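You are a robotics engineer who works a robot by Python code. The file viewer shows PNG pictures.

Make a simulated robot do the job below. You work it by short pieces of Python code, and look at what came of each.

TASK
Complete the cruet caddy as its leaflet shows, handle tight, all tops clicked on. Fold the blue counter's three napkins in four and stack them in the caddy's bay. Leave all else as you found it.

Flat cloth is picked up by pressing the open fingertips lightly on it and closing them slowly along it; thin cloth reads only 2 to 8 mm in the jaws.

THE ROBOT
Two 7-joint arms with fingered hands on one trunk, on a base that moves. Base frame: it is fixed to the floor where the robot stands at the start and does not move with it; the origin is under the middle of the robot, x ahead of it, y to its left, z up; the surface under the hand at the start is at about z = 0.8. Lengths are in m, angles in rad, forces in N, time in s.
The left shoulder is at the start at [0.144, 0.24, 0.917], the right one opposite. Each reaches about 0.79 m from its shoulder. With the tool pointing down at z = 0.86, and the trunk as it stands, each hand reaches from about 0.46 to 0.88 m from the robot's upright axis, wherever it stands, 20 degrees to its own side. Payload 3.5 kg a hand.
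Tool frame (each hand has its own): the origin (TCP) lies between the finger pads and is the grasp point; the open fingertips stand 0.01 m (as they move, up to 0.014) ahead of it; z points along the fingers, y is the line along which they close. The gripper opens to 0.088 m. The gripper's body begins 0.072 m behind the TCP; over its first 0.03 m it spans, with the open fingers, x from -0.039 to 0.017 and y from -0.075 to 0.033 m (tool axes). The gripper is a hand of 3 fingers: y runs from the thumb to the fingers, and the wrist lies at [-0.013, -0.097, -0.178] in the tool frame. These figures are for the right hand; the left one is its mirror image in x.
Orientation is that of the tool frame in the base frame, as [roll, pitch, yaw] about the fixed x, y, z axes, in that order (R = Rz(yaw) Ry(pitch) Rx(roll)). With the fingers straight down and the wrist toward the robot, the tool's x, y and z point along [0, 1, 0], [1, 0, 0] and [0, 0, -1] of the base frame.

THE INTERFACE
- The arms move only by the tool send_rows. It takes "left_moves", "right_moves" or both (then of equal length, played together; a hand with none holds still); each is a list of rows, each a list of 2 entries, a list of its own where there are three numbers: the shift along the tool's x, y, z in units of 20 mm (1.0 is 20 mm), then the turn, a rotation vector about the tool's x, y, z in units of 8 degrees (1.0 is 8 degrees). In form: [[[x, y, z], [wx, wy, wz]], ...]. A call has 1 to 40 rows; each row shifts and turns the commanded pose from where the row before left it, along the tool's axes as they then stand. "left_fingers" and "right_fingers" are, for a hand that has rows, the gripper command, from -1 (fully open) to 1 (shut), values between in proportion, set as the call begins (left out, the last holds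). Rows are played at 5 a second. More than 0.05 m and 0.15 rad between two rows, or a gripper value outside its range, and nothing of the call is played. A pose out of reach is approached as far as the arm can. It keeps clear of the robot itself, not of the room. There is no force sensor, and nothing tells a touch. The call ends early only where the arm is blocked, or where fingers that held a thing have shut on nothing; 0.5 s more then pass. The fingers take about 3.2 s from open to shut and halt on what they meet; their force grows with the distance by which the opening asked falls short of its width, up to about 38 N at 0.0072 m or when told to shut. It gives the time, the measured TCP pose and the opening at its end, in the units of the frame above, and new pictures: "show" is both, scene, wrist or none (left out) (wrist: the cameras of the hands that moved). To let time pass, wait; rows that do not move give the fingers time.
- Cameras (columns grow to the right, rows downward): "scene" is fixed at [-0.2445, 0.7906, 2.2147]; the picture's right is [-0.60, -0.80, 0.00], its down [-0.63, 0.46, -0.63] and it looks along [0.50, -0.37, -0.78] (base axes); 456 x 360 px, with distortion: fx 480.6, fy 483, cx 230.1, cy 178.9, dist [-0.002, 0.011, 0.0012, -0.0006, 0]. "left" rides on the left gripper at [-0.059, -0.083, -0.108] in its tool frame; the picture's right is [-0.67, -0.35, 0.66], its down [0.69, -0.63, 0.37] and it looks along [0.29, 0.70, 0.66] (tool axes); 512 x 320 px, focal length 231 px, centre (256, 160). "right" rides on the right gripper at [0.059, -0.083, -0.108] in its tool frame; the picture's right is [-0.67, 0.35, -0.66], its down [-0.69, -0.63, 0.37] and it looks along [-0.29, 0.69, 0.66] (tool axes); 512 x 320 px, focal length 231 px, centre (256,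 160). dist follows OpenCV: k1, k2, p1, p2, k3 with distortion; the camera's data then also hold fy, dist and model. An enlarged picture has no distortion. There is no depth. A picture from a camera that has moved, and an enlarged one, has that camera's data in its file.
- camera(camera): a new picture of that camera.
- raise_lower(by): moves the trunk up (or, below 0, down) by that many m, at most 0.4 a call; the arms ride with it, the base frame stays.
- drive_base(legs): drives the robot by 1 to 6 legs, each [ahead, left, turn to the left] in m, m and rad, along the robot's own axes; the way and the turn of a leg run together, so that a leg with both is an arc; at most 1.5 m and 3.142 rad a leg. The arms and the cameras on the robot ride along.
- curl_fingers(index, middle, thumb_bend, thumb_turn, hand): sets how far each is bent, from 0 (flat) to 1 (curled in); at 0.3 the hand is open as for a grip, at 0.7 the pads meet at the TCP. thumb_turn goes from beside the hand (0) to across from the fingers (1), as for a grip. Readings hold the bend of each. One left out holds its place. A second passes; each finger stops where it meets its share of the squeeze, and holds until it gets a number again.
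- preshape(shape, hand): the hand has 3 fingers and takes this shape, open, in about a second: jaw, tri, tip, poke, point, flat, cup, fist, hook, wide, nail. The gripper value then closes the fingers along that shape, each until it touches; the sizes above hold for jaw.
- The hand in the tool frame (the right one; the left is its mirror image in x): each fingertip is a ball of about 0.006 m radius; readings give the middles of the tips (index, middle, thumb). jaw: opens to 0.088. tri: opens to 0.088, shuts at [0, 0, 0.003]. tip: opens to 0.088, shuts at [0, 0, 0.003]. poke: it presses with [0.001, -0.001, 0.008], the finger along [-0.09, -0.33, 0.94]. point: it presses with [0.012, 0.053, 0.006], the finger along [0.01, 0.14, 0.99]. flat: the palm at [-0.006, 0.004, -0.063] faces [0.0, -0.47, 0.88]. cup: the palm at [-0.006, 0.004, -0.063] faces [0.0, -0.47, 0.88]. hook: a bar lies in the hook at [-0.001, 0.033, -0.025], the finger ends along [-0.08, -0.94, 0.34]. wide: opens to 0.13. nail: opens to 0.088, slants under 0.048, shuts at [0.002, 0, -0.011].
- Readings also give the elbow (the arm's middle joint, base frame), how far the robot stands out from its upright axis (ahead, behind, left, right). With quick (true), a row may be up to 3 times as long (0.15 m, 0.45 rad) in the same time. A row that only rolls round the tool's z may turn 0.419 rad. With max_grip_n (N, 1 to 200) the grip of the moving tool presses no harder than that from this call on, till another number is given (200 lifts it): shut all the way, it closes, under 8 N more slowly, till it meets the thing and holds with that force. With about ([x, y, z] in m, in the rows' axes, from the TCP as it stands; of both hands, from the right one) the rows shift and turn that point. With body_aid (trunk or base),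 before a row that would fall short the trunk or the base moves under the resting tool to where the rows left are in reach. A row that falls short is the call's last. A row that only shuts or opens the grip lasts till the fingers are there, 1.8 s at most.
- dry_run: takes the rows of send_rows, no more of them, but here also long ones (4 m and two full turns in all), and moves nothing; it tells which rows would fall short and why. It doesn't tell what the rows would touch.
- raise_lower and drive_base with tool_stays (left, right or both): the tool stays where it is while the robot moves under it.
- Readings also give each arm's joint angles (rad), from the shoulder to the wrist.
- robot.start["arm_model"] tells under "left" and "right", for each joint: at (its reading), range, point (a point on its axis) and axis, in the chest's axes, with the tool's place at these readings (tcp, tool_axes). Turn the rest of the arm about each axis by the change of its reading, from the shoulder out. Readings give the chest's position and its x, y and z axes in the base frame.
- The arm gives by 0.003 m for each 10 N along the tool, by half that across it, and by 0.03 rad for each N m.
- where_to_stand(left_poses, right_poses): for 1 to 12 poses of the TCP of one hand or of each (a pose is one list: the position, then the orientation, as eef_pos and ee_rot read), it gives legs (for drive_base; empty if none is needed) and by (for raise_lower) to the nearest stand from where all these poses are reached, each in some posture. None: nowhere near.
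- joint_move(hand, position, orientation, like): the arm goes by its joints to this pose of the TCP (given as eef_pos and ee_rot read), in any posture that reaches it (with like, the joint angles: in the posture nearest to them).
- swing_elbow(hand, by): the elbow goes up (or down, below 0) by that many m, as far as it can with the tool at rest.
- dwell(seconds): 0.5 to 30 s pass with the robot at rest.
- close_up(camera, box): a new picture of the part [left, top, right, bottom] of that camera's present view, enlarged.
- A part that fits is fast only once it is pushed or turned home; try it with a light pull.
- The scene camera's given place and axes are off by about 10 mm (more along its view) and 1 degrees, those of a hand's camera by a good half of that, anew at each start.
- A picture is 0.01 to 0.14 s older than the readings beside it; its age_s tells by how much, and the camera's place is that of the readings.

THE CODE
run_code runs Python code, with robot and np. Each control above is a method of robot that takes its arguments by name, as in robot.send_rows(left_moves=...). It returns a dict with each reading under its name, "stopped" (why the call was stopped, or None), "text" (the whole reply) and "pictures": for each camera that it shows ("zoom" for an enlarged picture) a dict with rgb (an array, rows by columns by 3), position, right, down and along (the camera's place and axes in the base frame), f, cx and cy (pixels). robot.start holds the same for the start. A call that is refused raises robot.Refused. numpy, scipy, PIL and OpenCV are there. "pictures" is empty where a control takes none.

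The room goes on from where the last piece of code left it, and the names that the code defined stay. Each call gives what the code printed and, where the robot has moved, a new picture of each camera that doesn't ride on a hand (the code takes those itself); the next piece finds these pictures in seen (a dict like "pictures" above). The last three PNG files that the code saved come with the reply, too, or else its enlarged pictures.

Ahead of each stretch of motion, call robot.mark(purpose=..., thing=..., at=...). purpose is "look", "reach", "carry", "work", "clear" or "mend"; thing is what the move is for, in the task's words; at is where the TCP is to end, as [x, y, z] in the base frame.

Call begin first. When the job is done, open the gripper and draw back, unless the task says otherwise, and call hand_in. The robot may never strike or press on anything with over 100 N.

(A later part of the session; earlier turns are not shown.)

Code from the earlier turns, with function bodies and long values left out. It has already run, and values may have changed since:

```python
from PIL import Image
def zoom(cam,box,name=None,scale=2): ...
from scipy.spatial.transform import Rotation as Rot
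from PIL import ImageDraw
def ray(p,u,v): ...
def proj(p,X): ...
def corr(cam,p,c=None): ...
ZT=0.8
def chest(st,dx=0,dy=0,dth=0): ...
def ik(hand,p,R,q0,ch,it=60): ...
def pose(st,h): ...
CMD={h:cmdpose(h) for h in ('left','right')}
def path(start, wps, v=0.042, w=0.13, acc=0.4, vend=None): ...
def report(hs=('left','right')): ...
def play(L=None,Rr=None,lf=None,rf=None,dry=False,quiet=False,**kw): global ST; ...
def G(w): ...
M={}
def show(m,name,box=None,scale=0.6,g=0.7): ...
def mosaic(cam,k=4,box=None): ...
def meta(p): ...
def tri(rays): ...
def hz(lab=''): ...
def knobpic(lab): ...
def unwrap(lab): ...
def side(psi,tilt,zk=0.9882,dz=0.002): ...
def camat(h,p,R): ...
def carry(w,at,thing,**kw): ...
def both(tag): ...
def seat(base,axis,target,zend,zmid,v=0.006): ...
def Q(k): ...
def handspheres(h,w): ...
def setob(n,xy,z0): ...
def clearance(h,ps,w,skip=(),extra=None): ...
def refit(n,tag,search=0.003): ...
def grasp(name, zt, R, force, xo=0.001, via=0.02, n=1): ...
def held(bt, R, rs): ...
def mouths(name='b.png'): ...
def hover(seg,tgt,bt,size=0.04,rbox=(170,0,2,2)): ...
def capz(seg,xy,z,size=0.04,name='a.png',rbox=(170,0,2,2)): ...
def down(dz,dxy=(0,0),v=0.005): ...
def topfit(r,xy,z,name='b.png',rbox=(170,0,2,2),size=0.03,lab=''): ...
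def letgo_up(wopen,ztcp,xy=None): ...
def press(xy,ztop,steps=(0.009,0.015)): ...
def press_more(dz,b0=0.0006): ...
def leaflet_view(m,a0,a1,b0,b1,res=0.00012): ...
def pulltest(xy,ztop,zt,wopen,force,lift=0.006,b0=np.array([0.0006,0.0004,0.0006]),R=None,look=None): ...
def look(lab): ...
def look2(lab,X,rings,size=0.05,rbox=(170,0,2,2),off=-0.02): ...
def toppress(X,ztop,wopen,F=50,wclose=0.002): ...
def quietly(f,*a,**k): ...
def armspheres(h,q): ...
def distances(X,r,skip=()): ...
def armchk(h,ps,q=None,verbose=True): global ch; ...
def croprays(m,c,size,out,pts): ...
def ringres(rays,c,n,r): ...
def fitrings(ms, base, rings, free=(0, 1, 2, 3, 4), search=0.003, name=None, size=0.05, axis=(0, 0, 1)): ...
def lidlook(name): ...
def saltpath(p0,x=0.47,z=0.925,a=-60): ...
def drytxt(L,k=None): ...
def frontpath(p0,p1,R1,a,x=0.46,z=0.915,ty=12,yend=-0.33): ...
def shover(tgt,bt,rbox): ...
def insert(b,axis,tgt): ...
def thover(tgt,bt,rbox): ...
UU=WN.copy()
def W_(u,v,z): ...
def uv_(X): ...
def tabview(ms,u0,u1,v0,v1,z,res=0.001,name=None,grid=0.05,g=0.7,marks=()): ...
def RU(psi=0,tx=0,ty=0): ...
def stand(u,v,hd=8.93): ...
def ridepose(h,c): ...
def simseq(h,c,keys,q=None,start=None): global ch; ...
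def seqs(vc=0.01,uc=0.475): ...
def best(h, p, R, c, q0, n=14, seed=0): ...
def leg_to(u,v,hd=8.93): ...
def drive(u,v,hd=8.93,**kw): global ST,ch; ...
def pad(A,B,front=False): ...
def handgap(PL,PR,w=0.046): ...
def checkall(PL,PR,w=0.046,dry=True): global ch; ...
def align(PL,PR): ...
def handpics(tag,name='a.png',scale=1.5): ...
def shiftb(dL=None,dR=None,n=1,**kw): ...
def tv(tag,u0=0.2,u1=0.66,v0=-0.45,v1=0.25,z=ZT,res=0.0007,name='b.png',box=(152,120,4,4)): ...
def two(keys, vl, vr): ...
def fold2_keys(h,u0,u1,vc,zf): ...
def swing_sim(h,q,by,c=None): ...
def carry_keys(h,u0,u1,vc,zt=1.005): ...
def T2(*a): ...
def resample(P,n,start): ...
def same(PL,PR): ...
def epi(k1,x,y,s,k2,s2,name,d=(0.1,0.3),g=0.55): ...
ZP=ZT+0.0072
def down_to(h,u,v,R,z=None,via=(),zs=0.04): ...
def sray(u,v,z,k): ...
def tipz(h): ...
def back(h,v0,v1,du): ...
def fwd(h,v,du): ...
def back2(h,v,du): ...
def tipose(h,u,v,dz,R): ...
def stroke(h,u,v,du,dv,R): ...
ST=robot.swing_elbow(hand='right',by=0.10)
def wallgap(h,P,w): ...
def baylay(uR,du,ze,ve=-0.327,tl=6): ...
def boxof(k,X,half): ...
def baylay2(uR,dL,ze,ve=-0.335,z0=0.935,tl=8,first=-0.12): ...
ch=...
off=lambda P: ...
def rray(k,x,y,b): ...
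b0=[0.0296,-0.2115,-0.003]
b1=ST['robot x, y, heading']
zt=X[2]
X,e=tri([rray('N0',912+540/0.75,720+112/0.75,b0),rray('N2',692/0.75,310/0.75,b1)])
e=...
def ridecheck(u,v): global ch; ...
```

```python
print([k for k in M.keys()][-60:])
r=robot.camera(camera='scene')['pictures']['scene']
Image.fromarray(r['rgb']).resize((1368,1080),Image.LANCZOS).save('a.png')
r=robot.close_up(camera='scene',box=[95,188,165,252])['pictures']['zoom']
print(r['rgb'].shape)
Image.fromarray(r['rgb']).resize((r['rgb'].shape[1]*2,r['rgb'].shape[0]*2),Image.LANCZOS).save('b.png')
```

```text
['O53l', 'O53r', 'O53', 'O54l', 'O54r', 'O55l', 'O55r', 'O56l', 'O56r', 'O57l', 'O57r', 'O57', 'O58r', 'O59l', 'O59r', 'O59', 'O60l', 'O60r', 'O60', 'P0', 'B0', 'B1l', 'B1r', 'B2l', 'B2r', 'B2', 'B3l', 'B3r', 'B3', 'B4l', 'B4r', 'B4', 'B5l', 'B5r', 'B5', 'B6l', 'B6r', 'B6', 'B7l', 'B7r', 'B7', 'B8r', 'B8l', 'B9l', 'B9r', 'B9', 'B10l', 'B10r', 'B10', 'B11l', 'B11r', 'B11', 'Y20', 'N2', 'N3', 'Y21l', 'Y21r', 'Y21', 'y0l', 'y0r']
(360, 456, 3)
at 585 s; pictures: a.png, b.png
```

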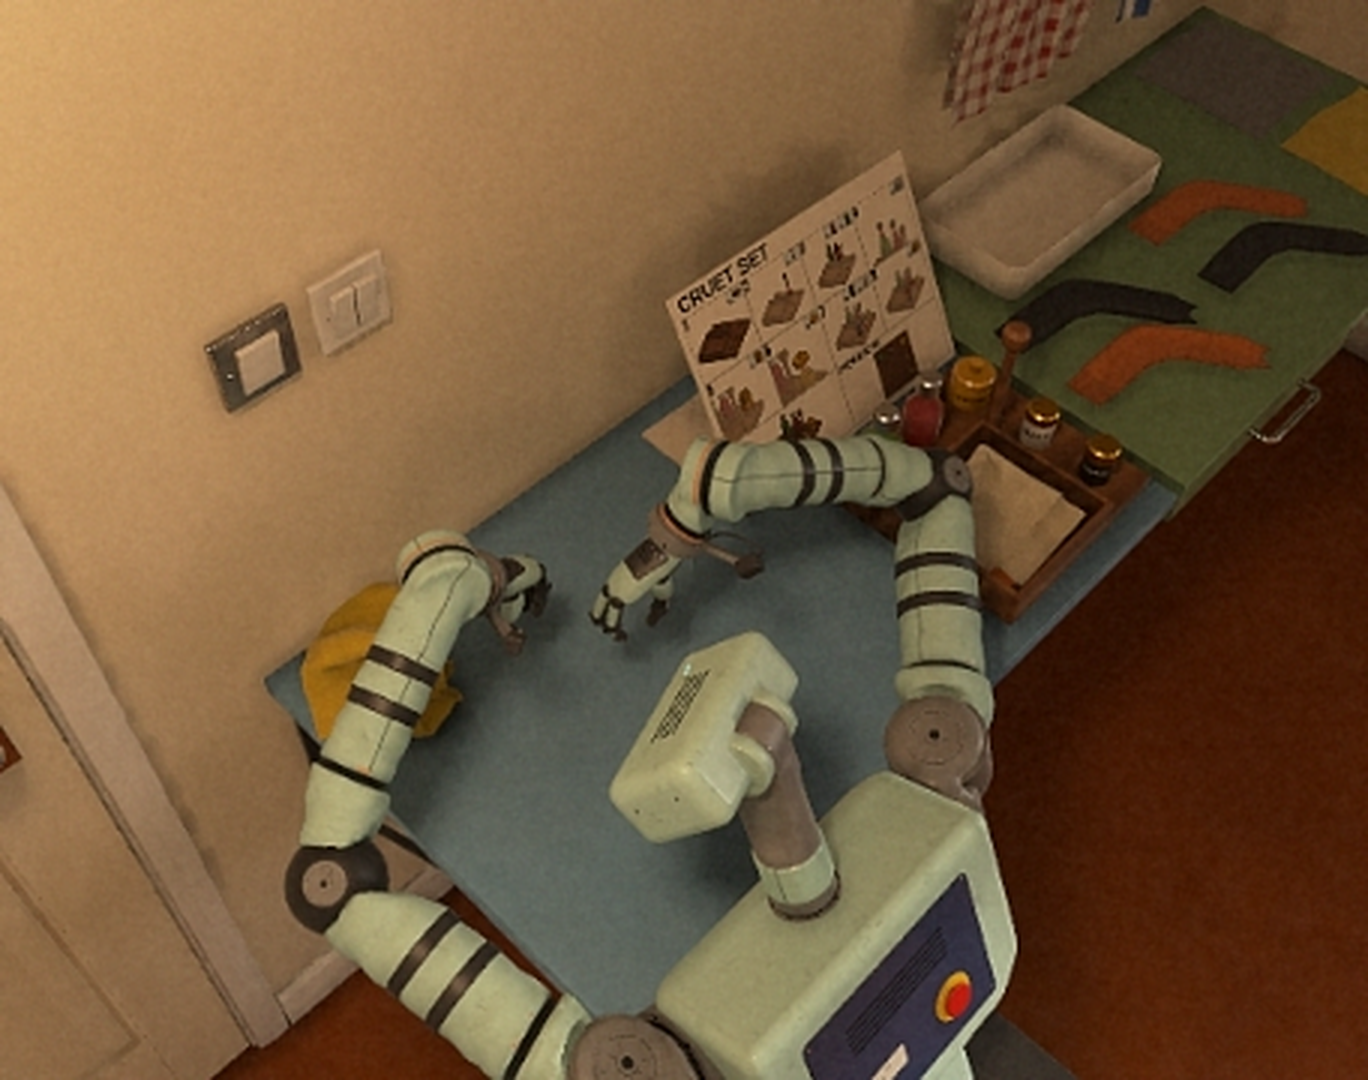

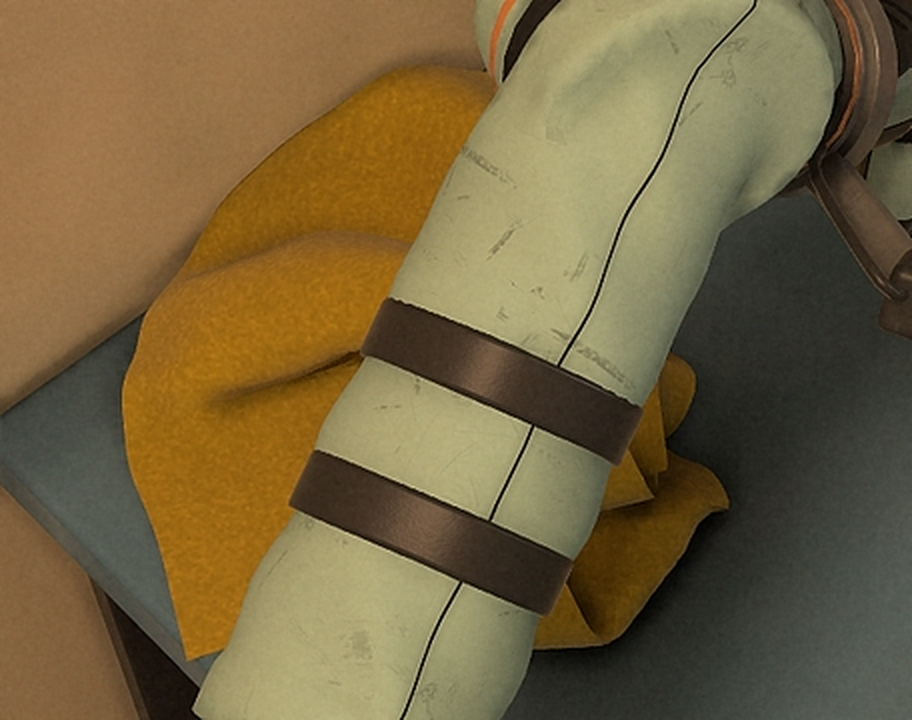

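```python
for k in ['Y20','Y21']: print(k,M[k]['rgb'].shape, M[k].get('cam'))
show(M['Y20'],'a.png',scale=2 if M['Y20']['rgb'].shape[1]<500 else 0.8)
tabview([M['Y20']],0.58,0.88,0.22,0.56,ZT+0.003,0.0004,'b.png',grid=0.025)
print([k for k in M if k.startswith('Y')])
```

```text
Y20 (360, 456, 3) scene
Y21 (720, 912, 3) scene
['Y17', 'Y20', 'Y21l', 'Y21r', 'Y21']
at 585 s; pictures: a.png, b.png
```

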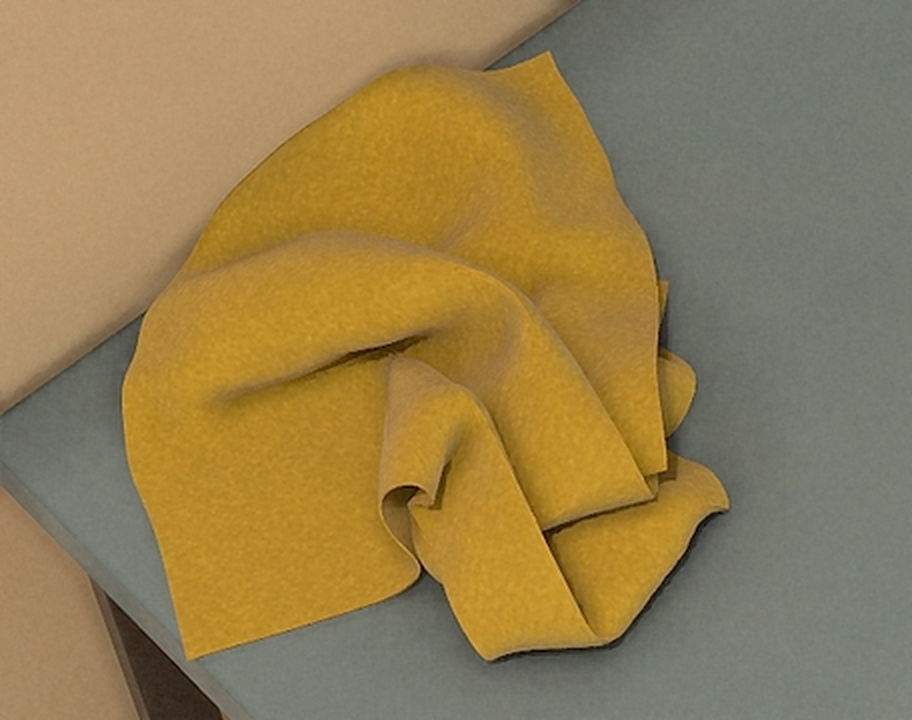

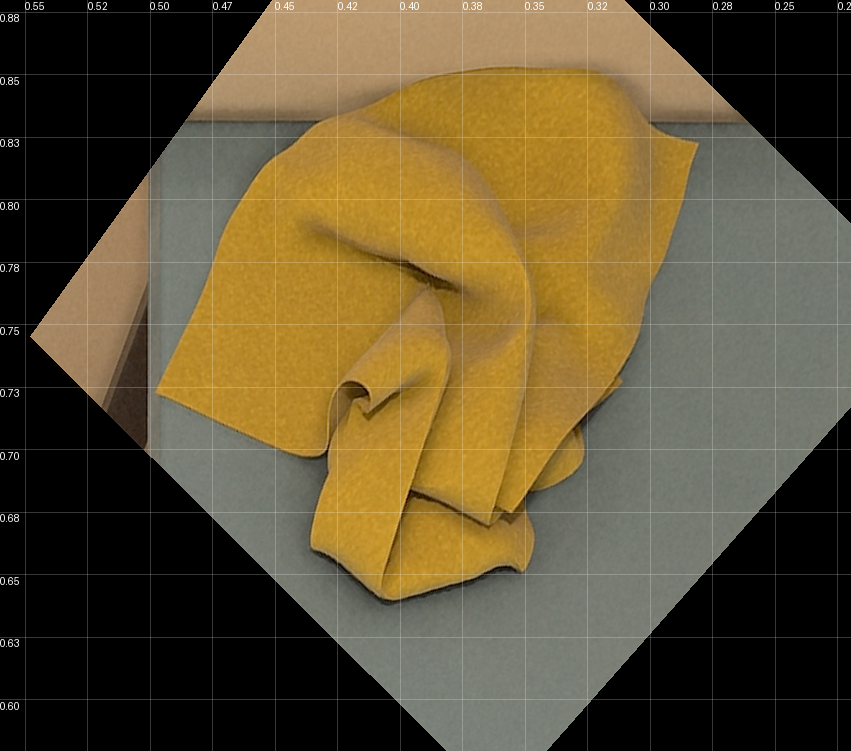

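```python
print(ST['left_fingertips'],ST['right_fingertips'],ZP-ZT)
RL=RU(-19,-1)
w=0.028
def tipsw(h,w):
    t=np.array([[0.005,w/2+0.006,0.003],[-0.009,w/2+0.006,0.003],[0,-w/2-0.006,0.003]])
    if h=='left': t[:,0]*=-1
    return t
for ty in (-20,-22,-25):
  for psi in (75,80):
    RR=RU(psi,-3,ty); t=tipsw('right',w)@RR.T
    p=W_(0.808,0.316,0); p[2]=ZT+0.0042-t[:,2].min()
    print(ty,psi,uv_(p).round(4),uv_(p+t).round(4).tolist()); clearance('right',[(p,RR)],w)
```

```text
[[-0.0049, 0.0175, 0.0028], [0.0101, 0.0179, 0.0034], [-0.0001, -0.0186, 0.0017]] [[0.0049, 0.0185, 0.0025], [-0.0087, 0.0174, 0.0031], [0.0015, -0.0198, 0.0021]] 0.007199999999999984
-20 75 [0.808  0.316  0.8096] [[0.8093, 0.3365, 0.806], [0.822, 0.3331, 0.8108], [0.8042, 0.2965, 0.8058]]
clearance mm {'wall': (2, 0, 6)}
-20 80 [0.808  0.316  0.8096] [[0.8075, 0.3365, 0.806], [0.8205, 0.3342, 0.8108], [0.8059, 0.2962, 0.8058]]
clearance mm {'wall': (4, 0, 6)}
-22 75 [0.808  0.316  0.8095] [[0.8094, 0.3365, 0.8058], [0.822, 0.3331, 0.8111], [0.8043, 0.2965, 0.8058]]
clearance mm {'wall': (2, 0, 6)}
-22 80 [0.808  0.316  0.8095] [[0.8076, 0.3365, 0.8058], [0.8204, 0.3342, 0.8111], [0.8061, 0.2962, 0.8058]]
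clearance mm {'wall': (5, 0, 5)}
-25 75 [0.808  0.316  0.8096] [[0.8096, 0.3364, 0.8058], [0.8219, 0.3331, 0.8117], [0.8045, 0.2964, 0.806]]
clearance mm {'wall': (3, 0, 6)}
-25 80 [0.808  0.316  0.8096] [[0.8078, 0.3365, 0.8058], [0.8203, 0.3343, 0.8117], [0.8062, 0.2962, 0.806]]
clearance mm {'wall': (5, 0, 5)}
at 585 s; pictures: none, as the robot has not moved
```

```python
RR=RU(83,-3,-22); RL=RU(-19,-1)
pL=W_(0.748,0.475,ZP); pR=W_(0.807,0.320,ZT+0.0079)
PL=path(CMD['left'],[(W_(0.70,0.44,0.93),RU(-35,-1),0.05,0.042),(pL+[0,0,0.035],RL,0,0.03)])
PR=path(CMD['right'],[(W_(0.765,0.30,0.925),RR,0.05,0.042),(W_(0.800,0.319,ZT+0.058),RR,0,0.025)])
print(len(PL),len(PR))
PL,PR=pad(PL,PR)
checkall(PL,PR,0.028)
PL2=PL+path(PL[-1],[(pL,RL,0,0.02)]); PR2=PR+path(PR[-1],[(pR,RR,0,0.02)])
PL2,PR2=pad(PL2,PR2); checkall(PL2,PR2,0.028)
```

```text
11 11
clearance mm {'wall': (34, 10, 7)}
arm: ik err 0.000 end elbow [0.331 0.767 0.966] q [ 1.91  1.03 -1.11  1.42  1.7  -1.39  0.93] {}
clearance mm {'wall': (14, 10, 5)}
arm: ik err 0.000 end elbow [0.471 0.167 0.943] q [ 1.95  0.52 -0.77  0.75  1.9  -1.41 -0.62] {}
hand gap mm 33 at 2
11 rows; ['every row is in reach']
clearance mm {'wall': (34, 10, 7)}
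arm: ik err 0.000 end elbow [0.33  0.771 0.949] q [ 1.84  1.02 -1.12  1.45  1.63 -1.32  0.93] {}
clearance mm {'wall': (7, 14, 5)}
arm: ik err 0.000 end elbow [0.47  0.169 0.917] q [ 1.88  0.49 -0.78  0.73  1.85 -1.32 -0.7 ] {'table': (61, 14, 4), 'wall': (68, 14, 12)}
hand gap mm 33 at 2
15 rows; ['every row is in reach']
at 585 s; pictures: scene
```

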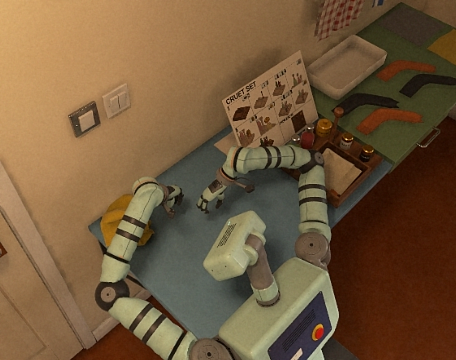

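```python
robot.mark(purpose='reach',thing='yellow napkin',at=[float(x) for x in pL])
play(PL,PR,lf=G(0.028),rf=G(0.028))
handpics('y1')
print(tipz('left'),tipz('right'))
tabview([M['y1l']],0.66,0.86,0.36,0.56,ZT+0.002,0.0003,'b.png',grid=0.02,marks=[tuple(uv_(pL+RL@t)[:2]) for t in tipsw('left',0.028)])
tabview([M['y1r']],0.68,0.86,0.22,0.40,ZT+0.002,0.0003,'c.png',grid=0.02,marks=[tuple(uv_(pR+RR@t)[:2]) for t in tipsw('right',0.028)])
```

```text
t 588.5 stopped None
left [0.6651 0.5851 0.8443] psi -10.4 w 0.0286 meas-cmd [-0.1 -0.2  0.5] [-0.09  0.13 -0.35] q [1.908, 1.031, -1.093, 1.442, 1.705, -1.41, 0.941] el [0.329, 0.77, 0.967]
right [0.7399 0.439  0.8598] psi 92.9 w 0.0288 meas-cmd [-0.9 -0.3  0.2] [-0.1   0.11 -0.16] q [1.941, 0.546, -0.768, 0.812, 1.888, -1.417, -0.572] el [0.47, 0.159, 0.943]
[0.0343 0.0343 0.0339] [0.0487 0.0533 0.0495]
at 588 s; pictures: scene, a.png, b.png, c.png
```

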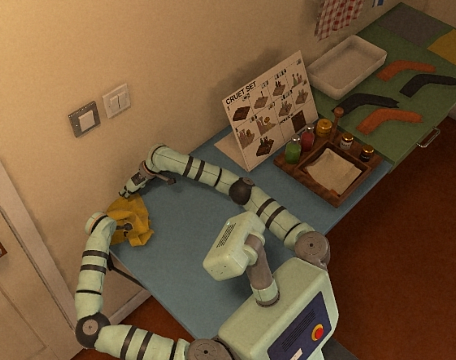

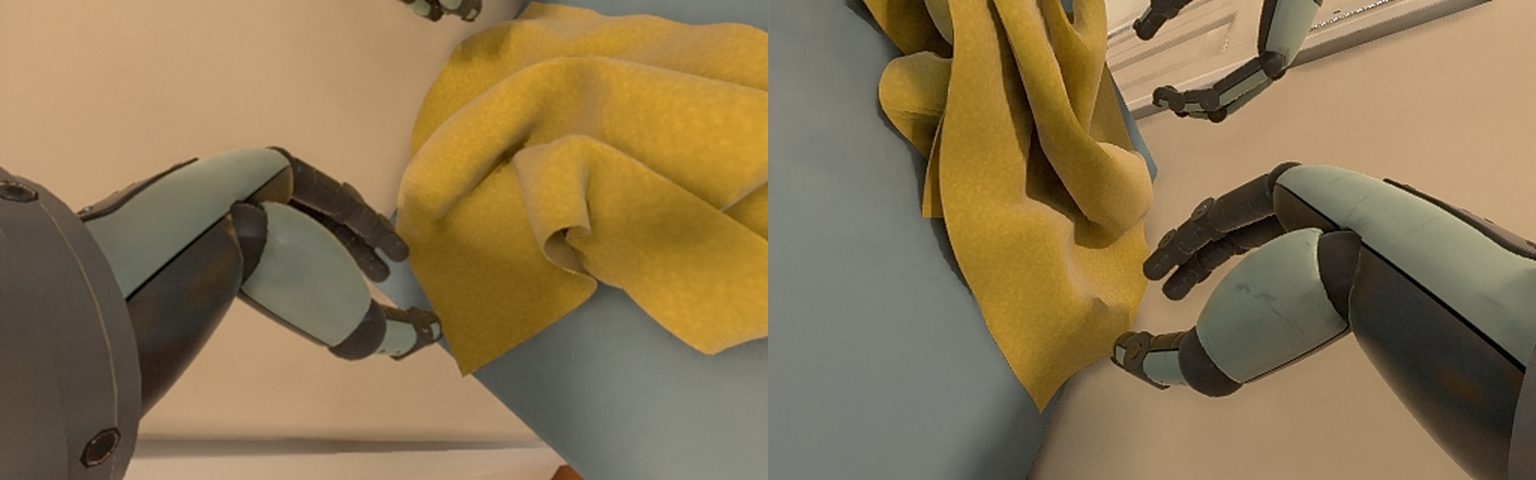

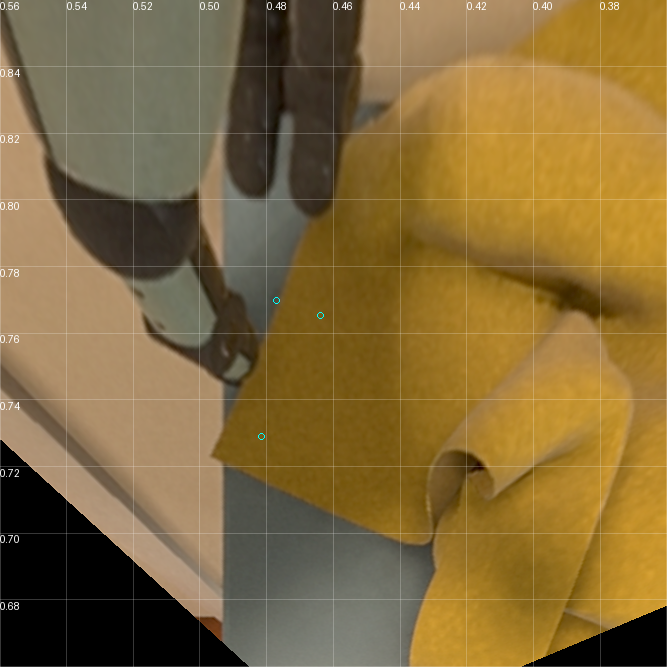

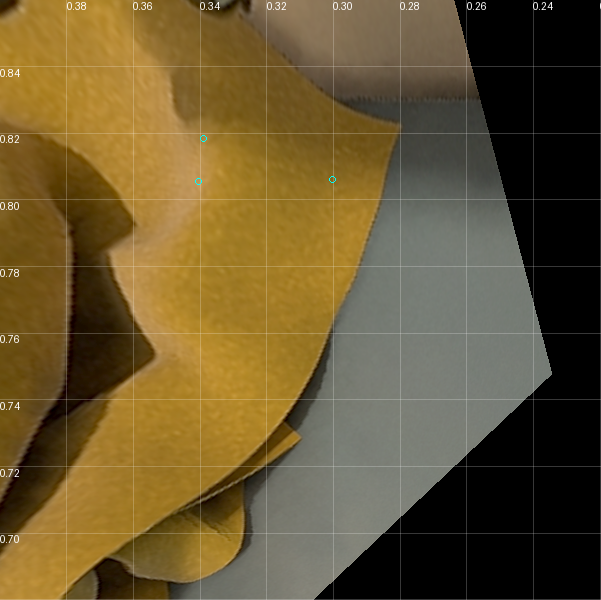

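```python
pL=W_(0.747,0.469,ZP); pR=W_(0.807,0.318,ZT+0.0079)
PL=path(CMD['left'],[(pL+[0,0,0.012],RL,0,0.02),(pL,RL,0,0.006)])
PR=path(CMD['right'],[(pR+[0,0,0.03],RR,0.01,0.02),(pR+[0,0,0.01],RR,0,0.014),(pR,RR,0,0.006)])
PL,PR=align(PL,PR)
play(PL,PR)
print(tipz('left'),tipz('right'))
handpics('y2')
```

```text
t 589.8 stopped None
left [0.6648 0.579  0.8108] psi -10.4 w 0.0288 meas-cmd [-0.4 -0.3  2. ] [ 0.02  0.1  -0.35] q [1.848, 1.014, -1.103, 1.468, 1.627, -1.349, 0.958] el [0.33, 0.77, 0.95]
right [0.7469 0.4395 0.8111] psi 92.9 w 0.029 meas-cmd [-1.   0.1  1.6] [-0.09 -0.   -0.16] q [1.861, 0.515, -0.763, 0.792, 1.834, -1.333, -0.654] el [0.469, 0.161, 0.916]
[0.0008 0.0009 0.0004] [-0.      0.0046  0.0008]
at 590 s; pictures: scene, a.png
```

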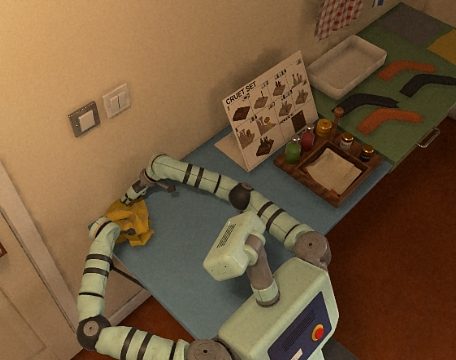

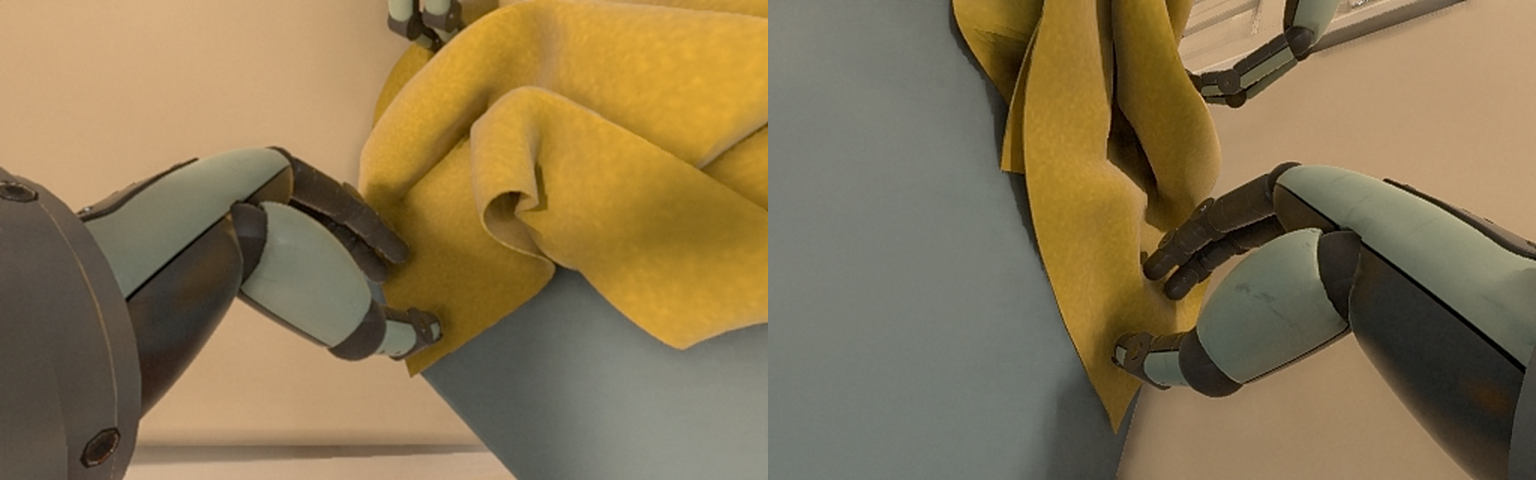

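```python
play([CMD['left']],[CMD['right']],lf=1,rf=1,max_grip_n=15)
print(ST['left_fingertips'],ST['right_fingertips'])
handpics('y3')
```

```text
t 592.2 stopped None
left [0.6651 0.5791 0.8118] psi -10.4 w 0.0 meas-cmd [-0.1 -0.2  3. ] [-0.   -0.01 -0.35] q [1.85, 1.012, -1.103, 1.466, 1.627, -1.351, 0.956] el [0.33, 0.77, 0.95]
right [0.7468 0.4394 0.8116] psi 92.9 w 0.0 meas-cmd [-1.1 -0.   2.1] [-0.09 -0.   -0.16] q [1.862, 0.515, -0.763, 0.787, 1.836, -1.333, -0.658] el [0.469, 0.161, 0.917]
[[-0.0047, 0.0006, 0.0031], [0.006, -0.0001, 0.0042], [-0.0007, -0.008, 0.0036]] [[0.0042, 0.0018, 0.0026], [-0.0079, 0.0004, 0.0051], [-0.0004, -0.0073, 0.0037]]
at 592 s; pictures: scene, a.png
```

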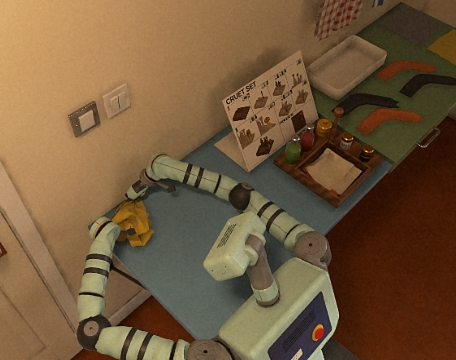

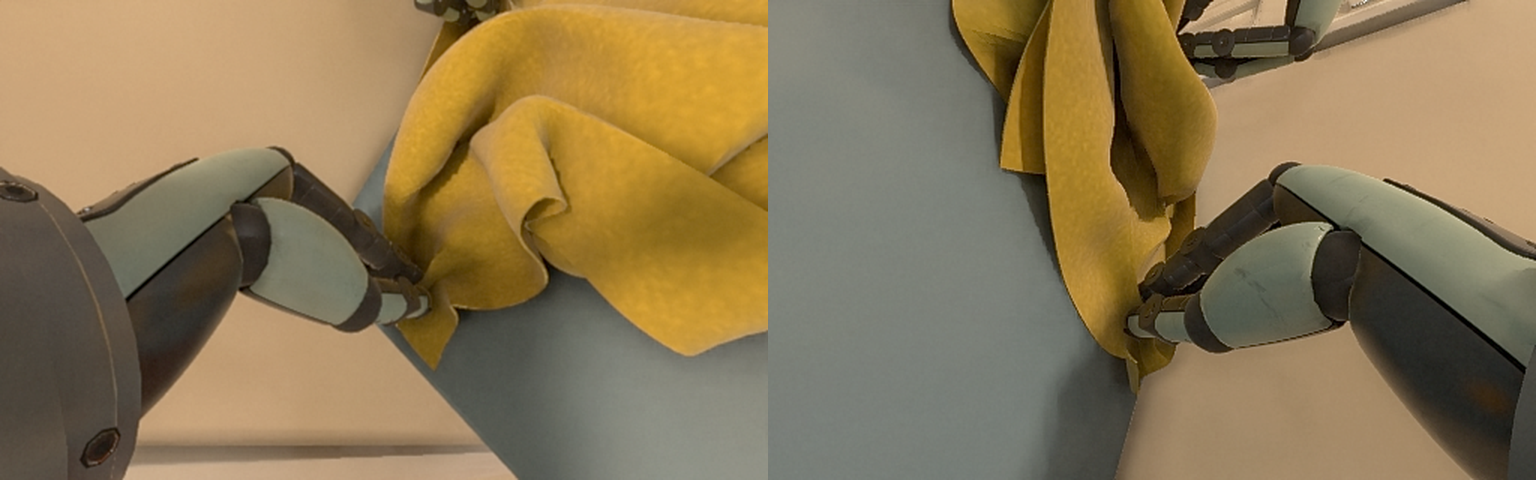

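```python
sc=robot.camera(camera='scene')['pictures']['scene']; sc=dict(sc); sc['cam']='scene'
q=corr('scene',meta(sc))
for px in [(69,114),(95,101),(100,125),(75,138),(102,96),(126,84),(131,107),(108,119)]:
    o,d=ray(q,*px); t=(0.832-o@UU)/(d@UU); print(px,uv_(o+d*t).round(3))
ch=chest(ST)
for psi in (60,75,90):
    print('psi',psi)
    for h,s in (('left',1),('right',-1)):
        qq=ST[h+'_joint angles']; o=[]
        for u,z in [(0.72,0.9),(0.70,1.0),(0.70,1.12),(0.62,1.0),(0.52,0.9),(0.46,0.85),(0.42,0.84),(0.39,0.84),(0.55,0.86),(0.70,0.82)]:
            qq,e,el=ik(h,W_(u,0.31+s*0.11,z),RU(-s*psi),qq,ch); o.append((u,z,round(e*1000),round(uv_(el)[2],2)))
        print(h,o)
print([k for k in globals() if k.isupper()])
```

```text
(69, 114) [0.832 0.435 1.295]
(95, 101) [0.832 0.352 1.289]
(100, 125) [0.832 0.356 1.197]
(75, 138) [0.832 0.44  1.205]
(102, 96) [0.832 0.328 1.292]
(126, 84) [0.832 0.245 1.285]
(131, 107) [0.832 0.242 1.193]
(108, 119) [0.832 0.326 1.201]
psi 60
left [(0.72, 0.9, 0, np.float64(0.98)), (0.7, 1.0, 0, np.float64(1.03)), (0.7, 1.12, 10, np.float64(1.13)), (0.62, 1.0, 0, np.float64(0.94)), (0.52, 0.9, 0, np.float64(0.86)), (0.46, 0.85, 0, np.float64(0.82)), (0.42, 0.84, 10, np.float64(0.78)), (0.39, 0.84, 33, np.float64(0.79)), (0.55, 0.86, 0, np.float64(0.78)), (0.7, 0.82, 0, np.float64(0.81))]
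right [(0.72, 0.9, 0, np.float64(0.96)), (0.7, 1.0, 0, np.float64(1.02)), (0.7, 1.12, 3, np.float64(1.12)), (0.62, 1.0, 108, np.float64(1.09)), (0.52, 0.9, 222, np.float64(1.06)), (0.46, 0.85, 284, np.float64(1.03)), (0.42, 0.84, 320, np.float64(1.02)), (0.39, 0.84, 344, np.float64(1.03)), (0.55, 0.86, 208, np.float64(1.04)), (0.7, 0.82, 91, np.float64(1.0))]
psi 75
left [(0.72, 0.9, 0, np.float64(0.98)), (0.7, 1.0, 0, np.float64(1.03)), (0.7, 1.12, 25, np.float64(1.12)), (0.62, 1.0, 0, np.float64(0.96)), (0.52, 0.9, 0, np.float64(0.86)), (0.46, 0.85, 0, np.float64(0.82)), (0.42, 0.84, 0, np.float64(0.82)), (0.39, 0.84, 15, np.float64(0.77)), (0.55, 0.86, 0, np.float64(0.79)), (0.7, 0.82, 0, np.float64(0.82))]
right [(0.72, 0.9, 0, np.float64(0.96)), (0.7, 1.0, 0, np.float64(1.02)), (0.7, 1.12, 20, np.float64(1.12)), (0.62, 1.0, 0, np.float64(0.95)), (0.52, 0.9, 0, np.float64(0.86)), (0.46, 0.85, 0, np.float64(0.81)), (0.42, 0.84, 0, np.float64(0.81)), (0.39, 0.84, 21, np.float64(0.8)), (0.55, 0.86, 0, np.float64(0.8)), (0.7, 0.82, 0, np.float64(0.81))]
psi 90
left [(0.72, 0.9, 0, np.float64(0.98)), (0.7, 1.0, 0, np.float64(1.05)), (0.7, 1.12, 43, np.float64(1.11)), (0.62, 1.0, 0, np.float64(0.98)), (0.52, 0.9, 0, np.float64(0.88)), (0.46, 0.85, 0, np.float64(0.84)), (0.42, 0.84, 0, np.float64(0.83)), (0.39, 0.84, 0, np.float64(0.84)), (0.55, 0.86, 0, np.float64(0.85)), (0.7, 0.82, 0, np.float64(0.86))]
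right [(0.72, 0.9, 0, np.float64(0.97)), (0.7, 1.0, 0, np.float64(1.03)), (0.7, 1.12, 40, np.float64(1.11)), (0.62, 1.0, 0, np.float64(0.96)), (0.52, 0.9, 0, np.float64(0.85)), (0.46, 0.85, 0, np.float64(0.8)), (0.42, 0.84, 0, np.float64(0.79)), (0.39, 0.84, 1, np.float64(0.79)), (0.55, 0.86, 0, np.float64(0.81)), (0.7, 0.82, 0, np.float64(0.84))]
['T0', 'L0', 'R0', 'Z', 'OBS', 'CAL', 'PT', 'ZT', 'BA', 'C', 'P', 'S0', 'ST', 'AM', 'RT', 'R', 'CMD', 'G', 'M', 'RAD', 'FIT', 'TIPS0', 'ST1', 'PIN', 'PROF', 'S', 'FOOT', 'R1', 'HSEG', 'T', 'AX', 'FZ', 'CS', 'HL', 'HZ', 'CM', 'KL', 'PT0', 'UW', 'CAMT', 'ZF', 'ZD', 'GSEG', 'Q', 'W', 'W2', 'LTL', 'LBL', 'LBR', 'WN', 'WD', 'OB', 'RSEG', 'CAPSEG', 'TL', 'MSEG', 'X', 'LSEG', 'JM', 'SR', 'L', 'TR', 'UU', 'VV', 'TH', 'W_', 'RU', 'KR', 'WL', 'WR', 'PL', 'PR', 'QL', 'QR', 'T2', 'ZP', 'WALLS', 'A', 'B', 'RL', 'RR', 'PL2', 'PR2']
at 593 s; pictures: none, as the robot has not moved
```

```python
def RH(h,psi,t,tx=-1): # mirrored pair; t>0: fingers lean toward +u
    return RU(-psi,tx,t) if h=='left' else RU(psi,tx,-t)
for h in ('left','right'): print(h,(RH(h,90,25)[:,2]@UU).round(2))
ch=chest(ST)
for psi,t in ((75,25),(85,25),(85,35),(75,35)):
    print('psi',psi,t)
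    for h,s in (('left',1),('right',-1)):
        qq=ST[h+'_joint angles']; o=[]
        for u,z,f in [(0.74,0.9,0.7),(0.72,1.0,1),(0.72,1.12,1),(0.70,1.06,1),(0.58,0.95,1),(0.50,0.89,0.7),(0.44,0.86,0.3),(0.44,0.86,0),(0.55,0.85,0),(0.68,0.812,0)]:
            qq,e,el=ik(h,W_(u,0.31+s*0.11,z),RH(h,psi,t*f),qq,ch); o.append((u,z,round(e*1000),uv_(el).round(2).tolist()))
        print(h,o)
```

```text
left 0.42
right 0.42
psi 75 25
left [(0.74, 0.9, 0, [0.46, 0.67, 0.97]), (0.72, 1.0, 0, [0.45, 0.67, 1.02]), (0.72, 1.12, 0, [0.44, 0.6, 1.1]), (0.7, 1.06, 0, [0.44, 0.66, 1.05]), (0.58, 0.95, 0, [0.4, 0.75, 1.01]), (0.5, 0.89, 0, [0.38, 0.78, 1.0]), (0.44, 0.86, 0, [0.36, 0.8, 0.99]), (0.44, 0.86, 0, [0.36, 0.8, 0.99]), (0.55, 0.85, 0, [0.4, 0.77, 0.96]), (0.68, 0.812, 0, [0.45, 0.7, 0.93])]
right [(0.74, 0.9, 0, [0.46, -0.03, 0.95]), (0.72, 1.0, 0, [0.46, -0.03, 1.0]), (0.72, 1.12, 0, [0.45, 0.03, 1.08]), (0.7, 1.06, 0, [0.45, -0.02, 1.04]), (0.58, 0.95, 0, [0.4, -0.12, 0.98]), (0.5, 0.89, 0, [0.36, -0.15, 0.97]), (0.44, 0.86, 0, [0.34, -0.17, 0.97]), (0.44, 0.86, 0, [0.34, -0.17, 0.97]), (0.55, 0.85, 0, [0.39, -0.13, 0.94]), (0.68, 0.812, 0, [0.44, -0.06, 0.91])]
psi 85 25
left [(0.74, 0.9, 0, [0.47, 0.66, 0.96]), (0.72, 1.0, 0, [0.46, 0.66, 1.01]), (0.72, 1.12, 0, [0.44, 0.58, 1.1]), (0.7, 1.06, 0, [0.45, 0.65, 1.05]), (0.58, 0.95, 0, [0.41, 0.76, 1.0]), (0.5, 0.89, 0, [0.38, 0.78, 0.99]), (0.44, 0.86, 0, [0.37, 0.8, 0.98]), (0.44, 0.86, 0, [0.37, 0.79, 0.98]), (0.55, 0.85, 0, [0.41, 0.76, 0.95]), (0.68, 0.812, 0, [0.46, 0.69, 0.93])]
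right [(0.74, 0.9, 0, [0.47, -0.02, 0.94]), (0.72, 1.0, 0, [0.46, -0.03, 0.99]), (0.72, 1.12, 0, [0.45, 0.05, 1.09]), (0.7, 1.06, 0, [0.45, -0.02, 1.03]), (0.58, 0.95, 0, [0.4, -0.12, 0.97]), (0.5, 0.89, 0, [0.36, -0.15, 0.96]), (0.44, 0.86, 0, [0.34, -0.16, 0.96]), (0.44, 0.86, 0, [0.35, -0.16, 0.95]), (0.55, 0.85, 0, [0.4, -0.12, 0.93]), (0.68, 0.812, 0, [0.45, -0.05, 0.9])]
psi 85 35
left [(0.74, 0.9, 0, [0.46, 0.68, 0.96]), (0.72, 1.0, 0, [0.45, 0.69, 1.0]), (0.72, 1.12, 0, [0.44, 0.63, 1.08]), (0.7, 1.06, 0, [0.44, 0.68, 1.04]), (0.58, 0.95, 0, [0.4, 0.77, 1.0]), (0.5, 0.89, 0, [0.37, 0.79, 0.99]), (0.44, 0.86, 0, [0.36, 0.8, 0.99]), (0.44, 0.86, 0, [0.37, 0.79, 0.98]), (0.55, 0.85, 0, [0.41, 0.76, 0.96]), (0.68, 0.812, 0, [0.46, 0.69, 0.93])]
right [(0.74, 0.9, 0, [0.46, -0.04, 0.94]), (0.72, 1.0, 0, [0.45, -0.05, 0.98]), (0.72, 1.12, 0, [0.45, 0.01, 1.06]), (0.7, 1.06, 0, [0.45, -0.04, 1.02]), (0.58, 0.95, 0, [0.39, -0.13, 0.97]), (0.5, 0.89, 0, [0.35, -0.16, 0.96]), (0.44, 0.86, 0, [0.34, -0.17, 0.97]), (0.44, 0.86, 0, [0.35, -0.16, 0.96]), (0.55, 0.85, 0, [0.4, -0.12, 0.93]), (0.68, 0.812, 0, [0.45, -0.05, 0.91])]
psi 75 35
left [(0.74, 0.9, 0, [0.46, 0.68, 0.96]), (0.72, 1.0, 0, [0.45, 0.69, 1.01]), (0.72, 1.12, 0, [0.44, 0.63, 1.08]), (0.7, 1.06, 0, [0.44, 0.68, 1.05]), (0.58, 0.95, 0, [0.4, 0.76, 1.01]), (0.5, 0.89, 0, [0.38, 0.78, 1.0]), (0.44, 0.86, 0, [0.38, 0.79, 0.95]), (0.44, 0.86, 0, [0.38, 0.79, 0.95]), (0.55, 0.85, 0, [0.41, 0.76, 0.92]), (0.68, 0.812, 0, [0.45, 0.69, 0.9])]
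right [(0.74, 0.9, 0, [0.46, -0.05, 0.94]), (0.72, 1.0, 0, [0.45, -0.05, 0.99]), (0.72, 1.12, 0, [0.45, 0.0, 1.07]), (0.7, 1.06, 0, [0.44, -0.04, 1.03]), (0.58, 0.95, 0, [0.39, -0.12, 0.99]), (0.5, 0.89, 0, [0.36, -0.15, 0.98]), (0.44, 0.86, 1, [0.41, -0.07, 0.81]), (0.44, 0.86, 0, [0.41, -0.08, 0.81]), (0.55, 0.85, 0, [0.43, -0.03, 0.79]), (0.68, 0.812, 0, [0.46, 0.06, 0.8])]
at 593 s; pictures: none, as the robot has not moved
```

```python
PL=path(CMD['left'],[(W_(0.746,0.467,0.83),RU(-22,-1),0.01,0.012),(W_(0.738,0.448,0.895),RH('left',50,10),0,0.024)])
PR=path(CMD['right'],[(W_(0.800,0.316,0.83),RR,0.01,0.012),(W_(0.765,0.276,0.895),RH('right',84,23,-2),0,0.024)])
PL,PR=same(PL,PR)
if checkall(PL,PR,0.01):
    robot.mark(purpose='work',thing='yellow napkin',at=[float(x) for x in PL[-1][0]])
    play(PL,PR)
    print(ST['left_fingertips'],ST['right_fingertips'])
    handpics('y4'); zoom('scene',(85,170,185,260),'b.png')
```

```text
clearance mm {}
arm: ik err 0.000 end elbow [0.342 0.751 0.975] q [ 1.95  0.96 -0.98  1.33  1.91 -1.47  0.3 ] {}
clearance mm {'wall': (10, 0, 5)}
arm: ik err 0.000 end elbow [0.473 0.104 0.944] q [ 1.89  0.72 -0.75  1.09  1.95 -1.51 -0.43] {'table': (61, 0, 4), 'wall': (69, 0, 12)}
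hand gap mm 74 at 2
10 rows; ['every row is in reach']
t 595.4 stopped None
left [0.66   0.5571 0.8958] psi -41.0 w 0.0 meas-cmd [ 0.5 -0.   0.8] [-0.15 -0.03  0.27] q [1.953, 0.974, -0.967, 1.36, 1.906, -1.48, 0.333] el [0.339, 0.754, 0.976]
right [0.7118 0.3904 0.8954] psi 93.9 w 0.0 meas-cmd [-1.1 -1.   0.4] [0.03 0.03 0.16] q [1.902, 0.757, -0.777, 1.133, 1.977, -1.497, -0.415] el [0.471, 0.095, 0.949]
[[-0.0046, -0.0001, 0.0037], [0.006, -0.0001, 0.0042], [-0.0007, -0.008, 0.0036]] [[0.0067, 0.0013, 0.0026], [-0.0079, 0.0003, 0.0042], [0.0006, -0.0087, 0.003]]
at 596 s; pictures: scene, a.png, b.png
```

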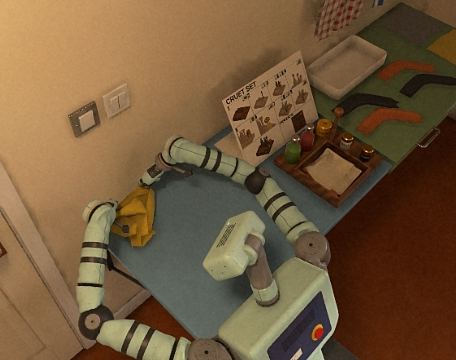

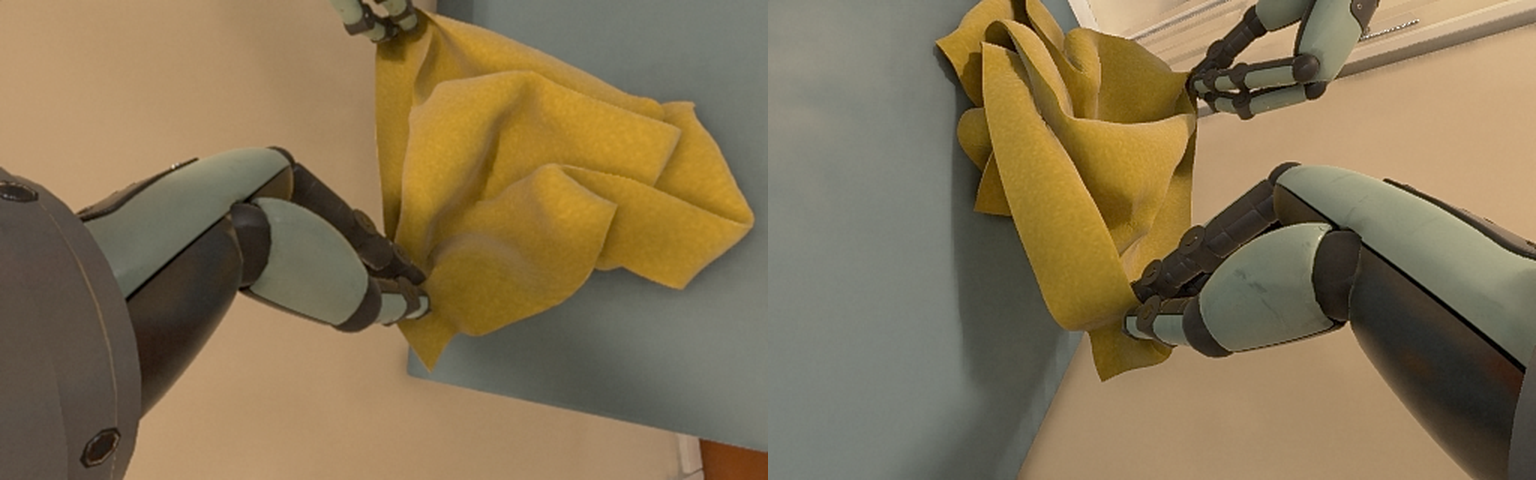

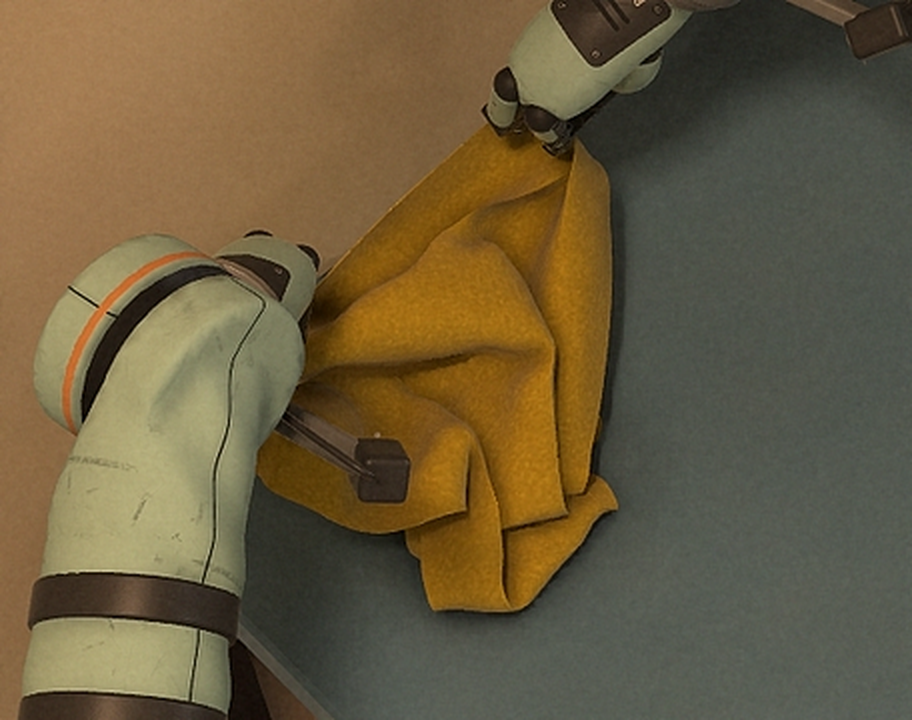

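```python
def overlay(k,lines,name,scale=2.5,g=0.65):
    m=M[k]; q=corr(m['cam'],meta(m))
    im=Image.fromarray((255*(m['rgb']/255.)**g).astype(np.uint8)); im=im.resize((int(im.width*scale),int(im.height*scale)),Image.LANCZOS); D=ImageDraw.Draw(im)
    for X,c in lines:
        p=proj(q,np.array(X))*scale
        for a in p: D.ellipse([a[0]-2,a[1]-2,a[0]+2,a[1]+2],fill=c)
    im.save(name)
a=pose(ST,'left')[0]; b=pose(ST,'right')[0]; print(np.linalg.norm(a-b))
s=np.linspace(0,1,21)[:,None]
ls=[(a+(b-a)*s+UU*0.012+np.array([0,0,-1])*(0.006+sg*4*s*(1-s)),c) for sg,c in ((0,(0,255,255)),(0.02,(255,0,0)),(0.04,(0,0,255)))]
overlay('y4l',ls,'a.png'); overlay('y4r',ls,'b.png')
z=dict(zoom('scene',(105,175,165,225))); z['cam']='scene'; M['y4']=z; overlay('y4',ls,'c.png',2)
```

```text
0.17456314043921184
at 599 s; pictures: a.png, b.png, c.png
```

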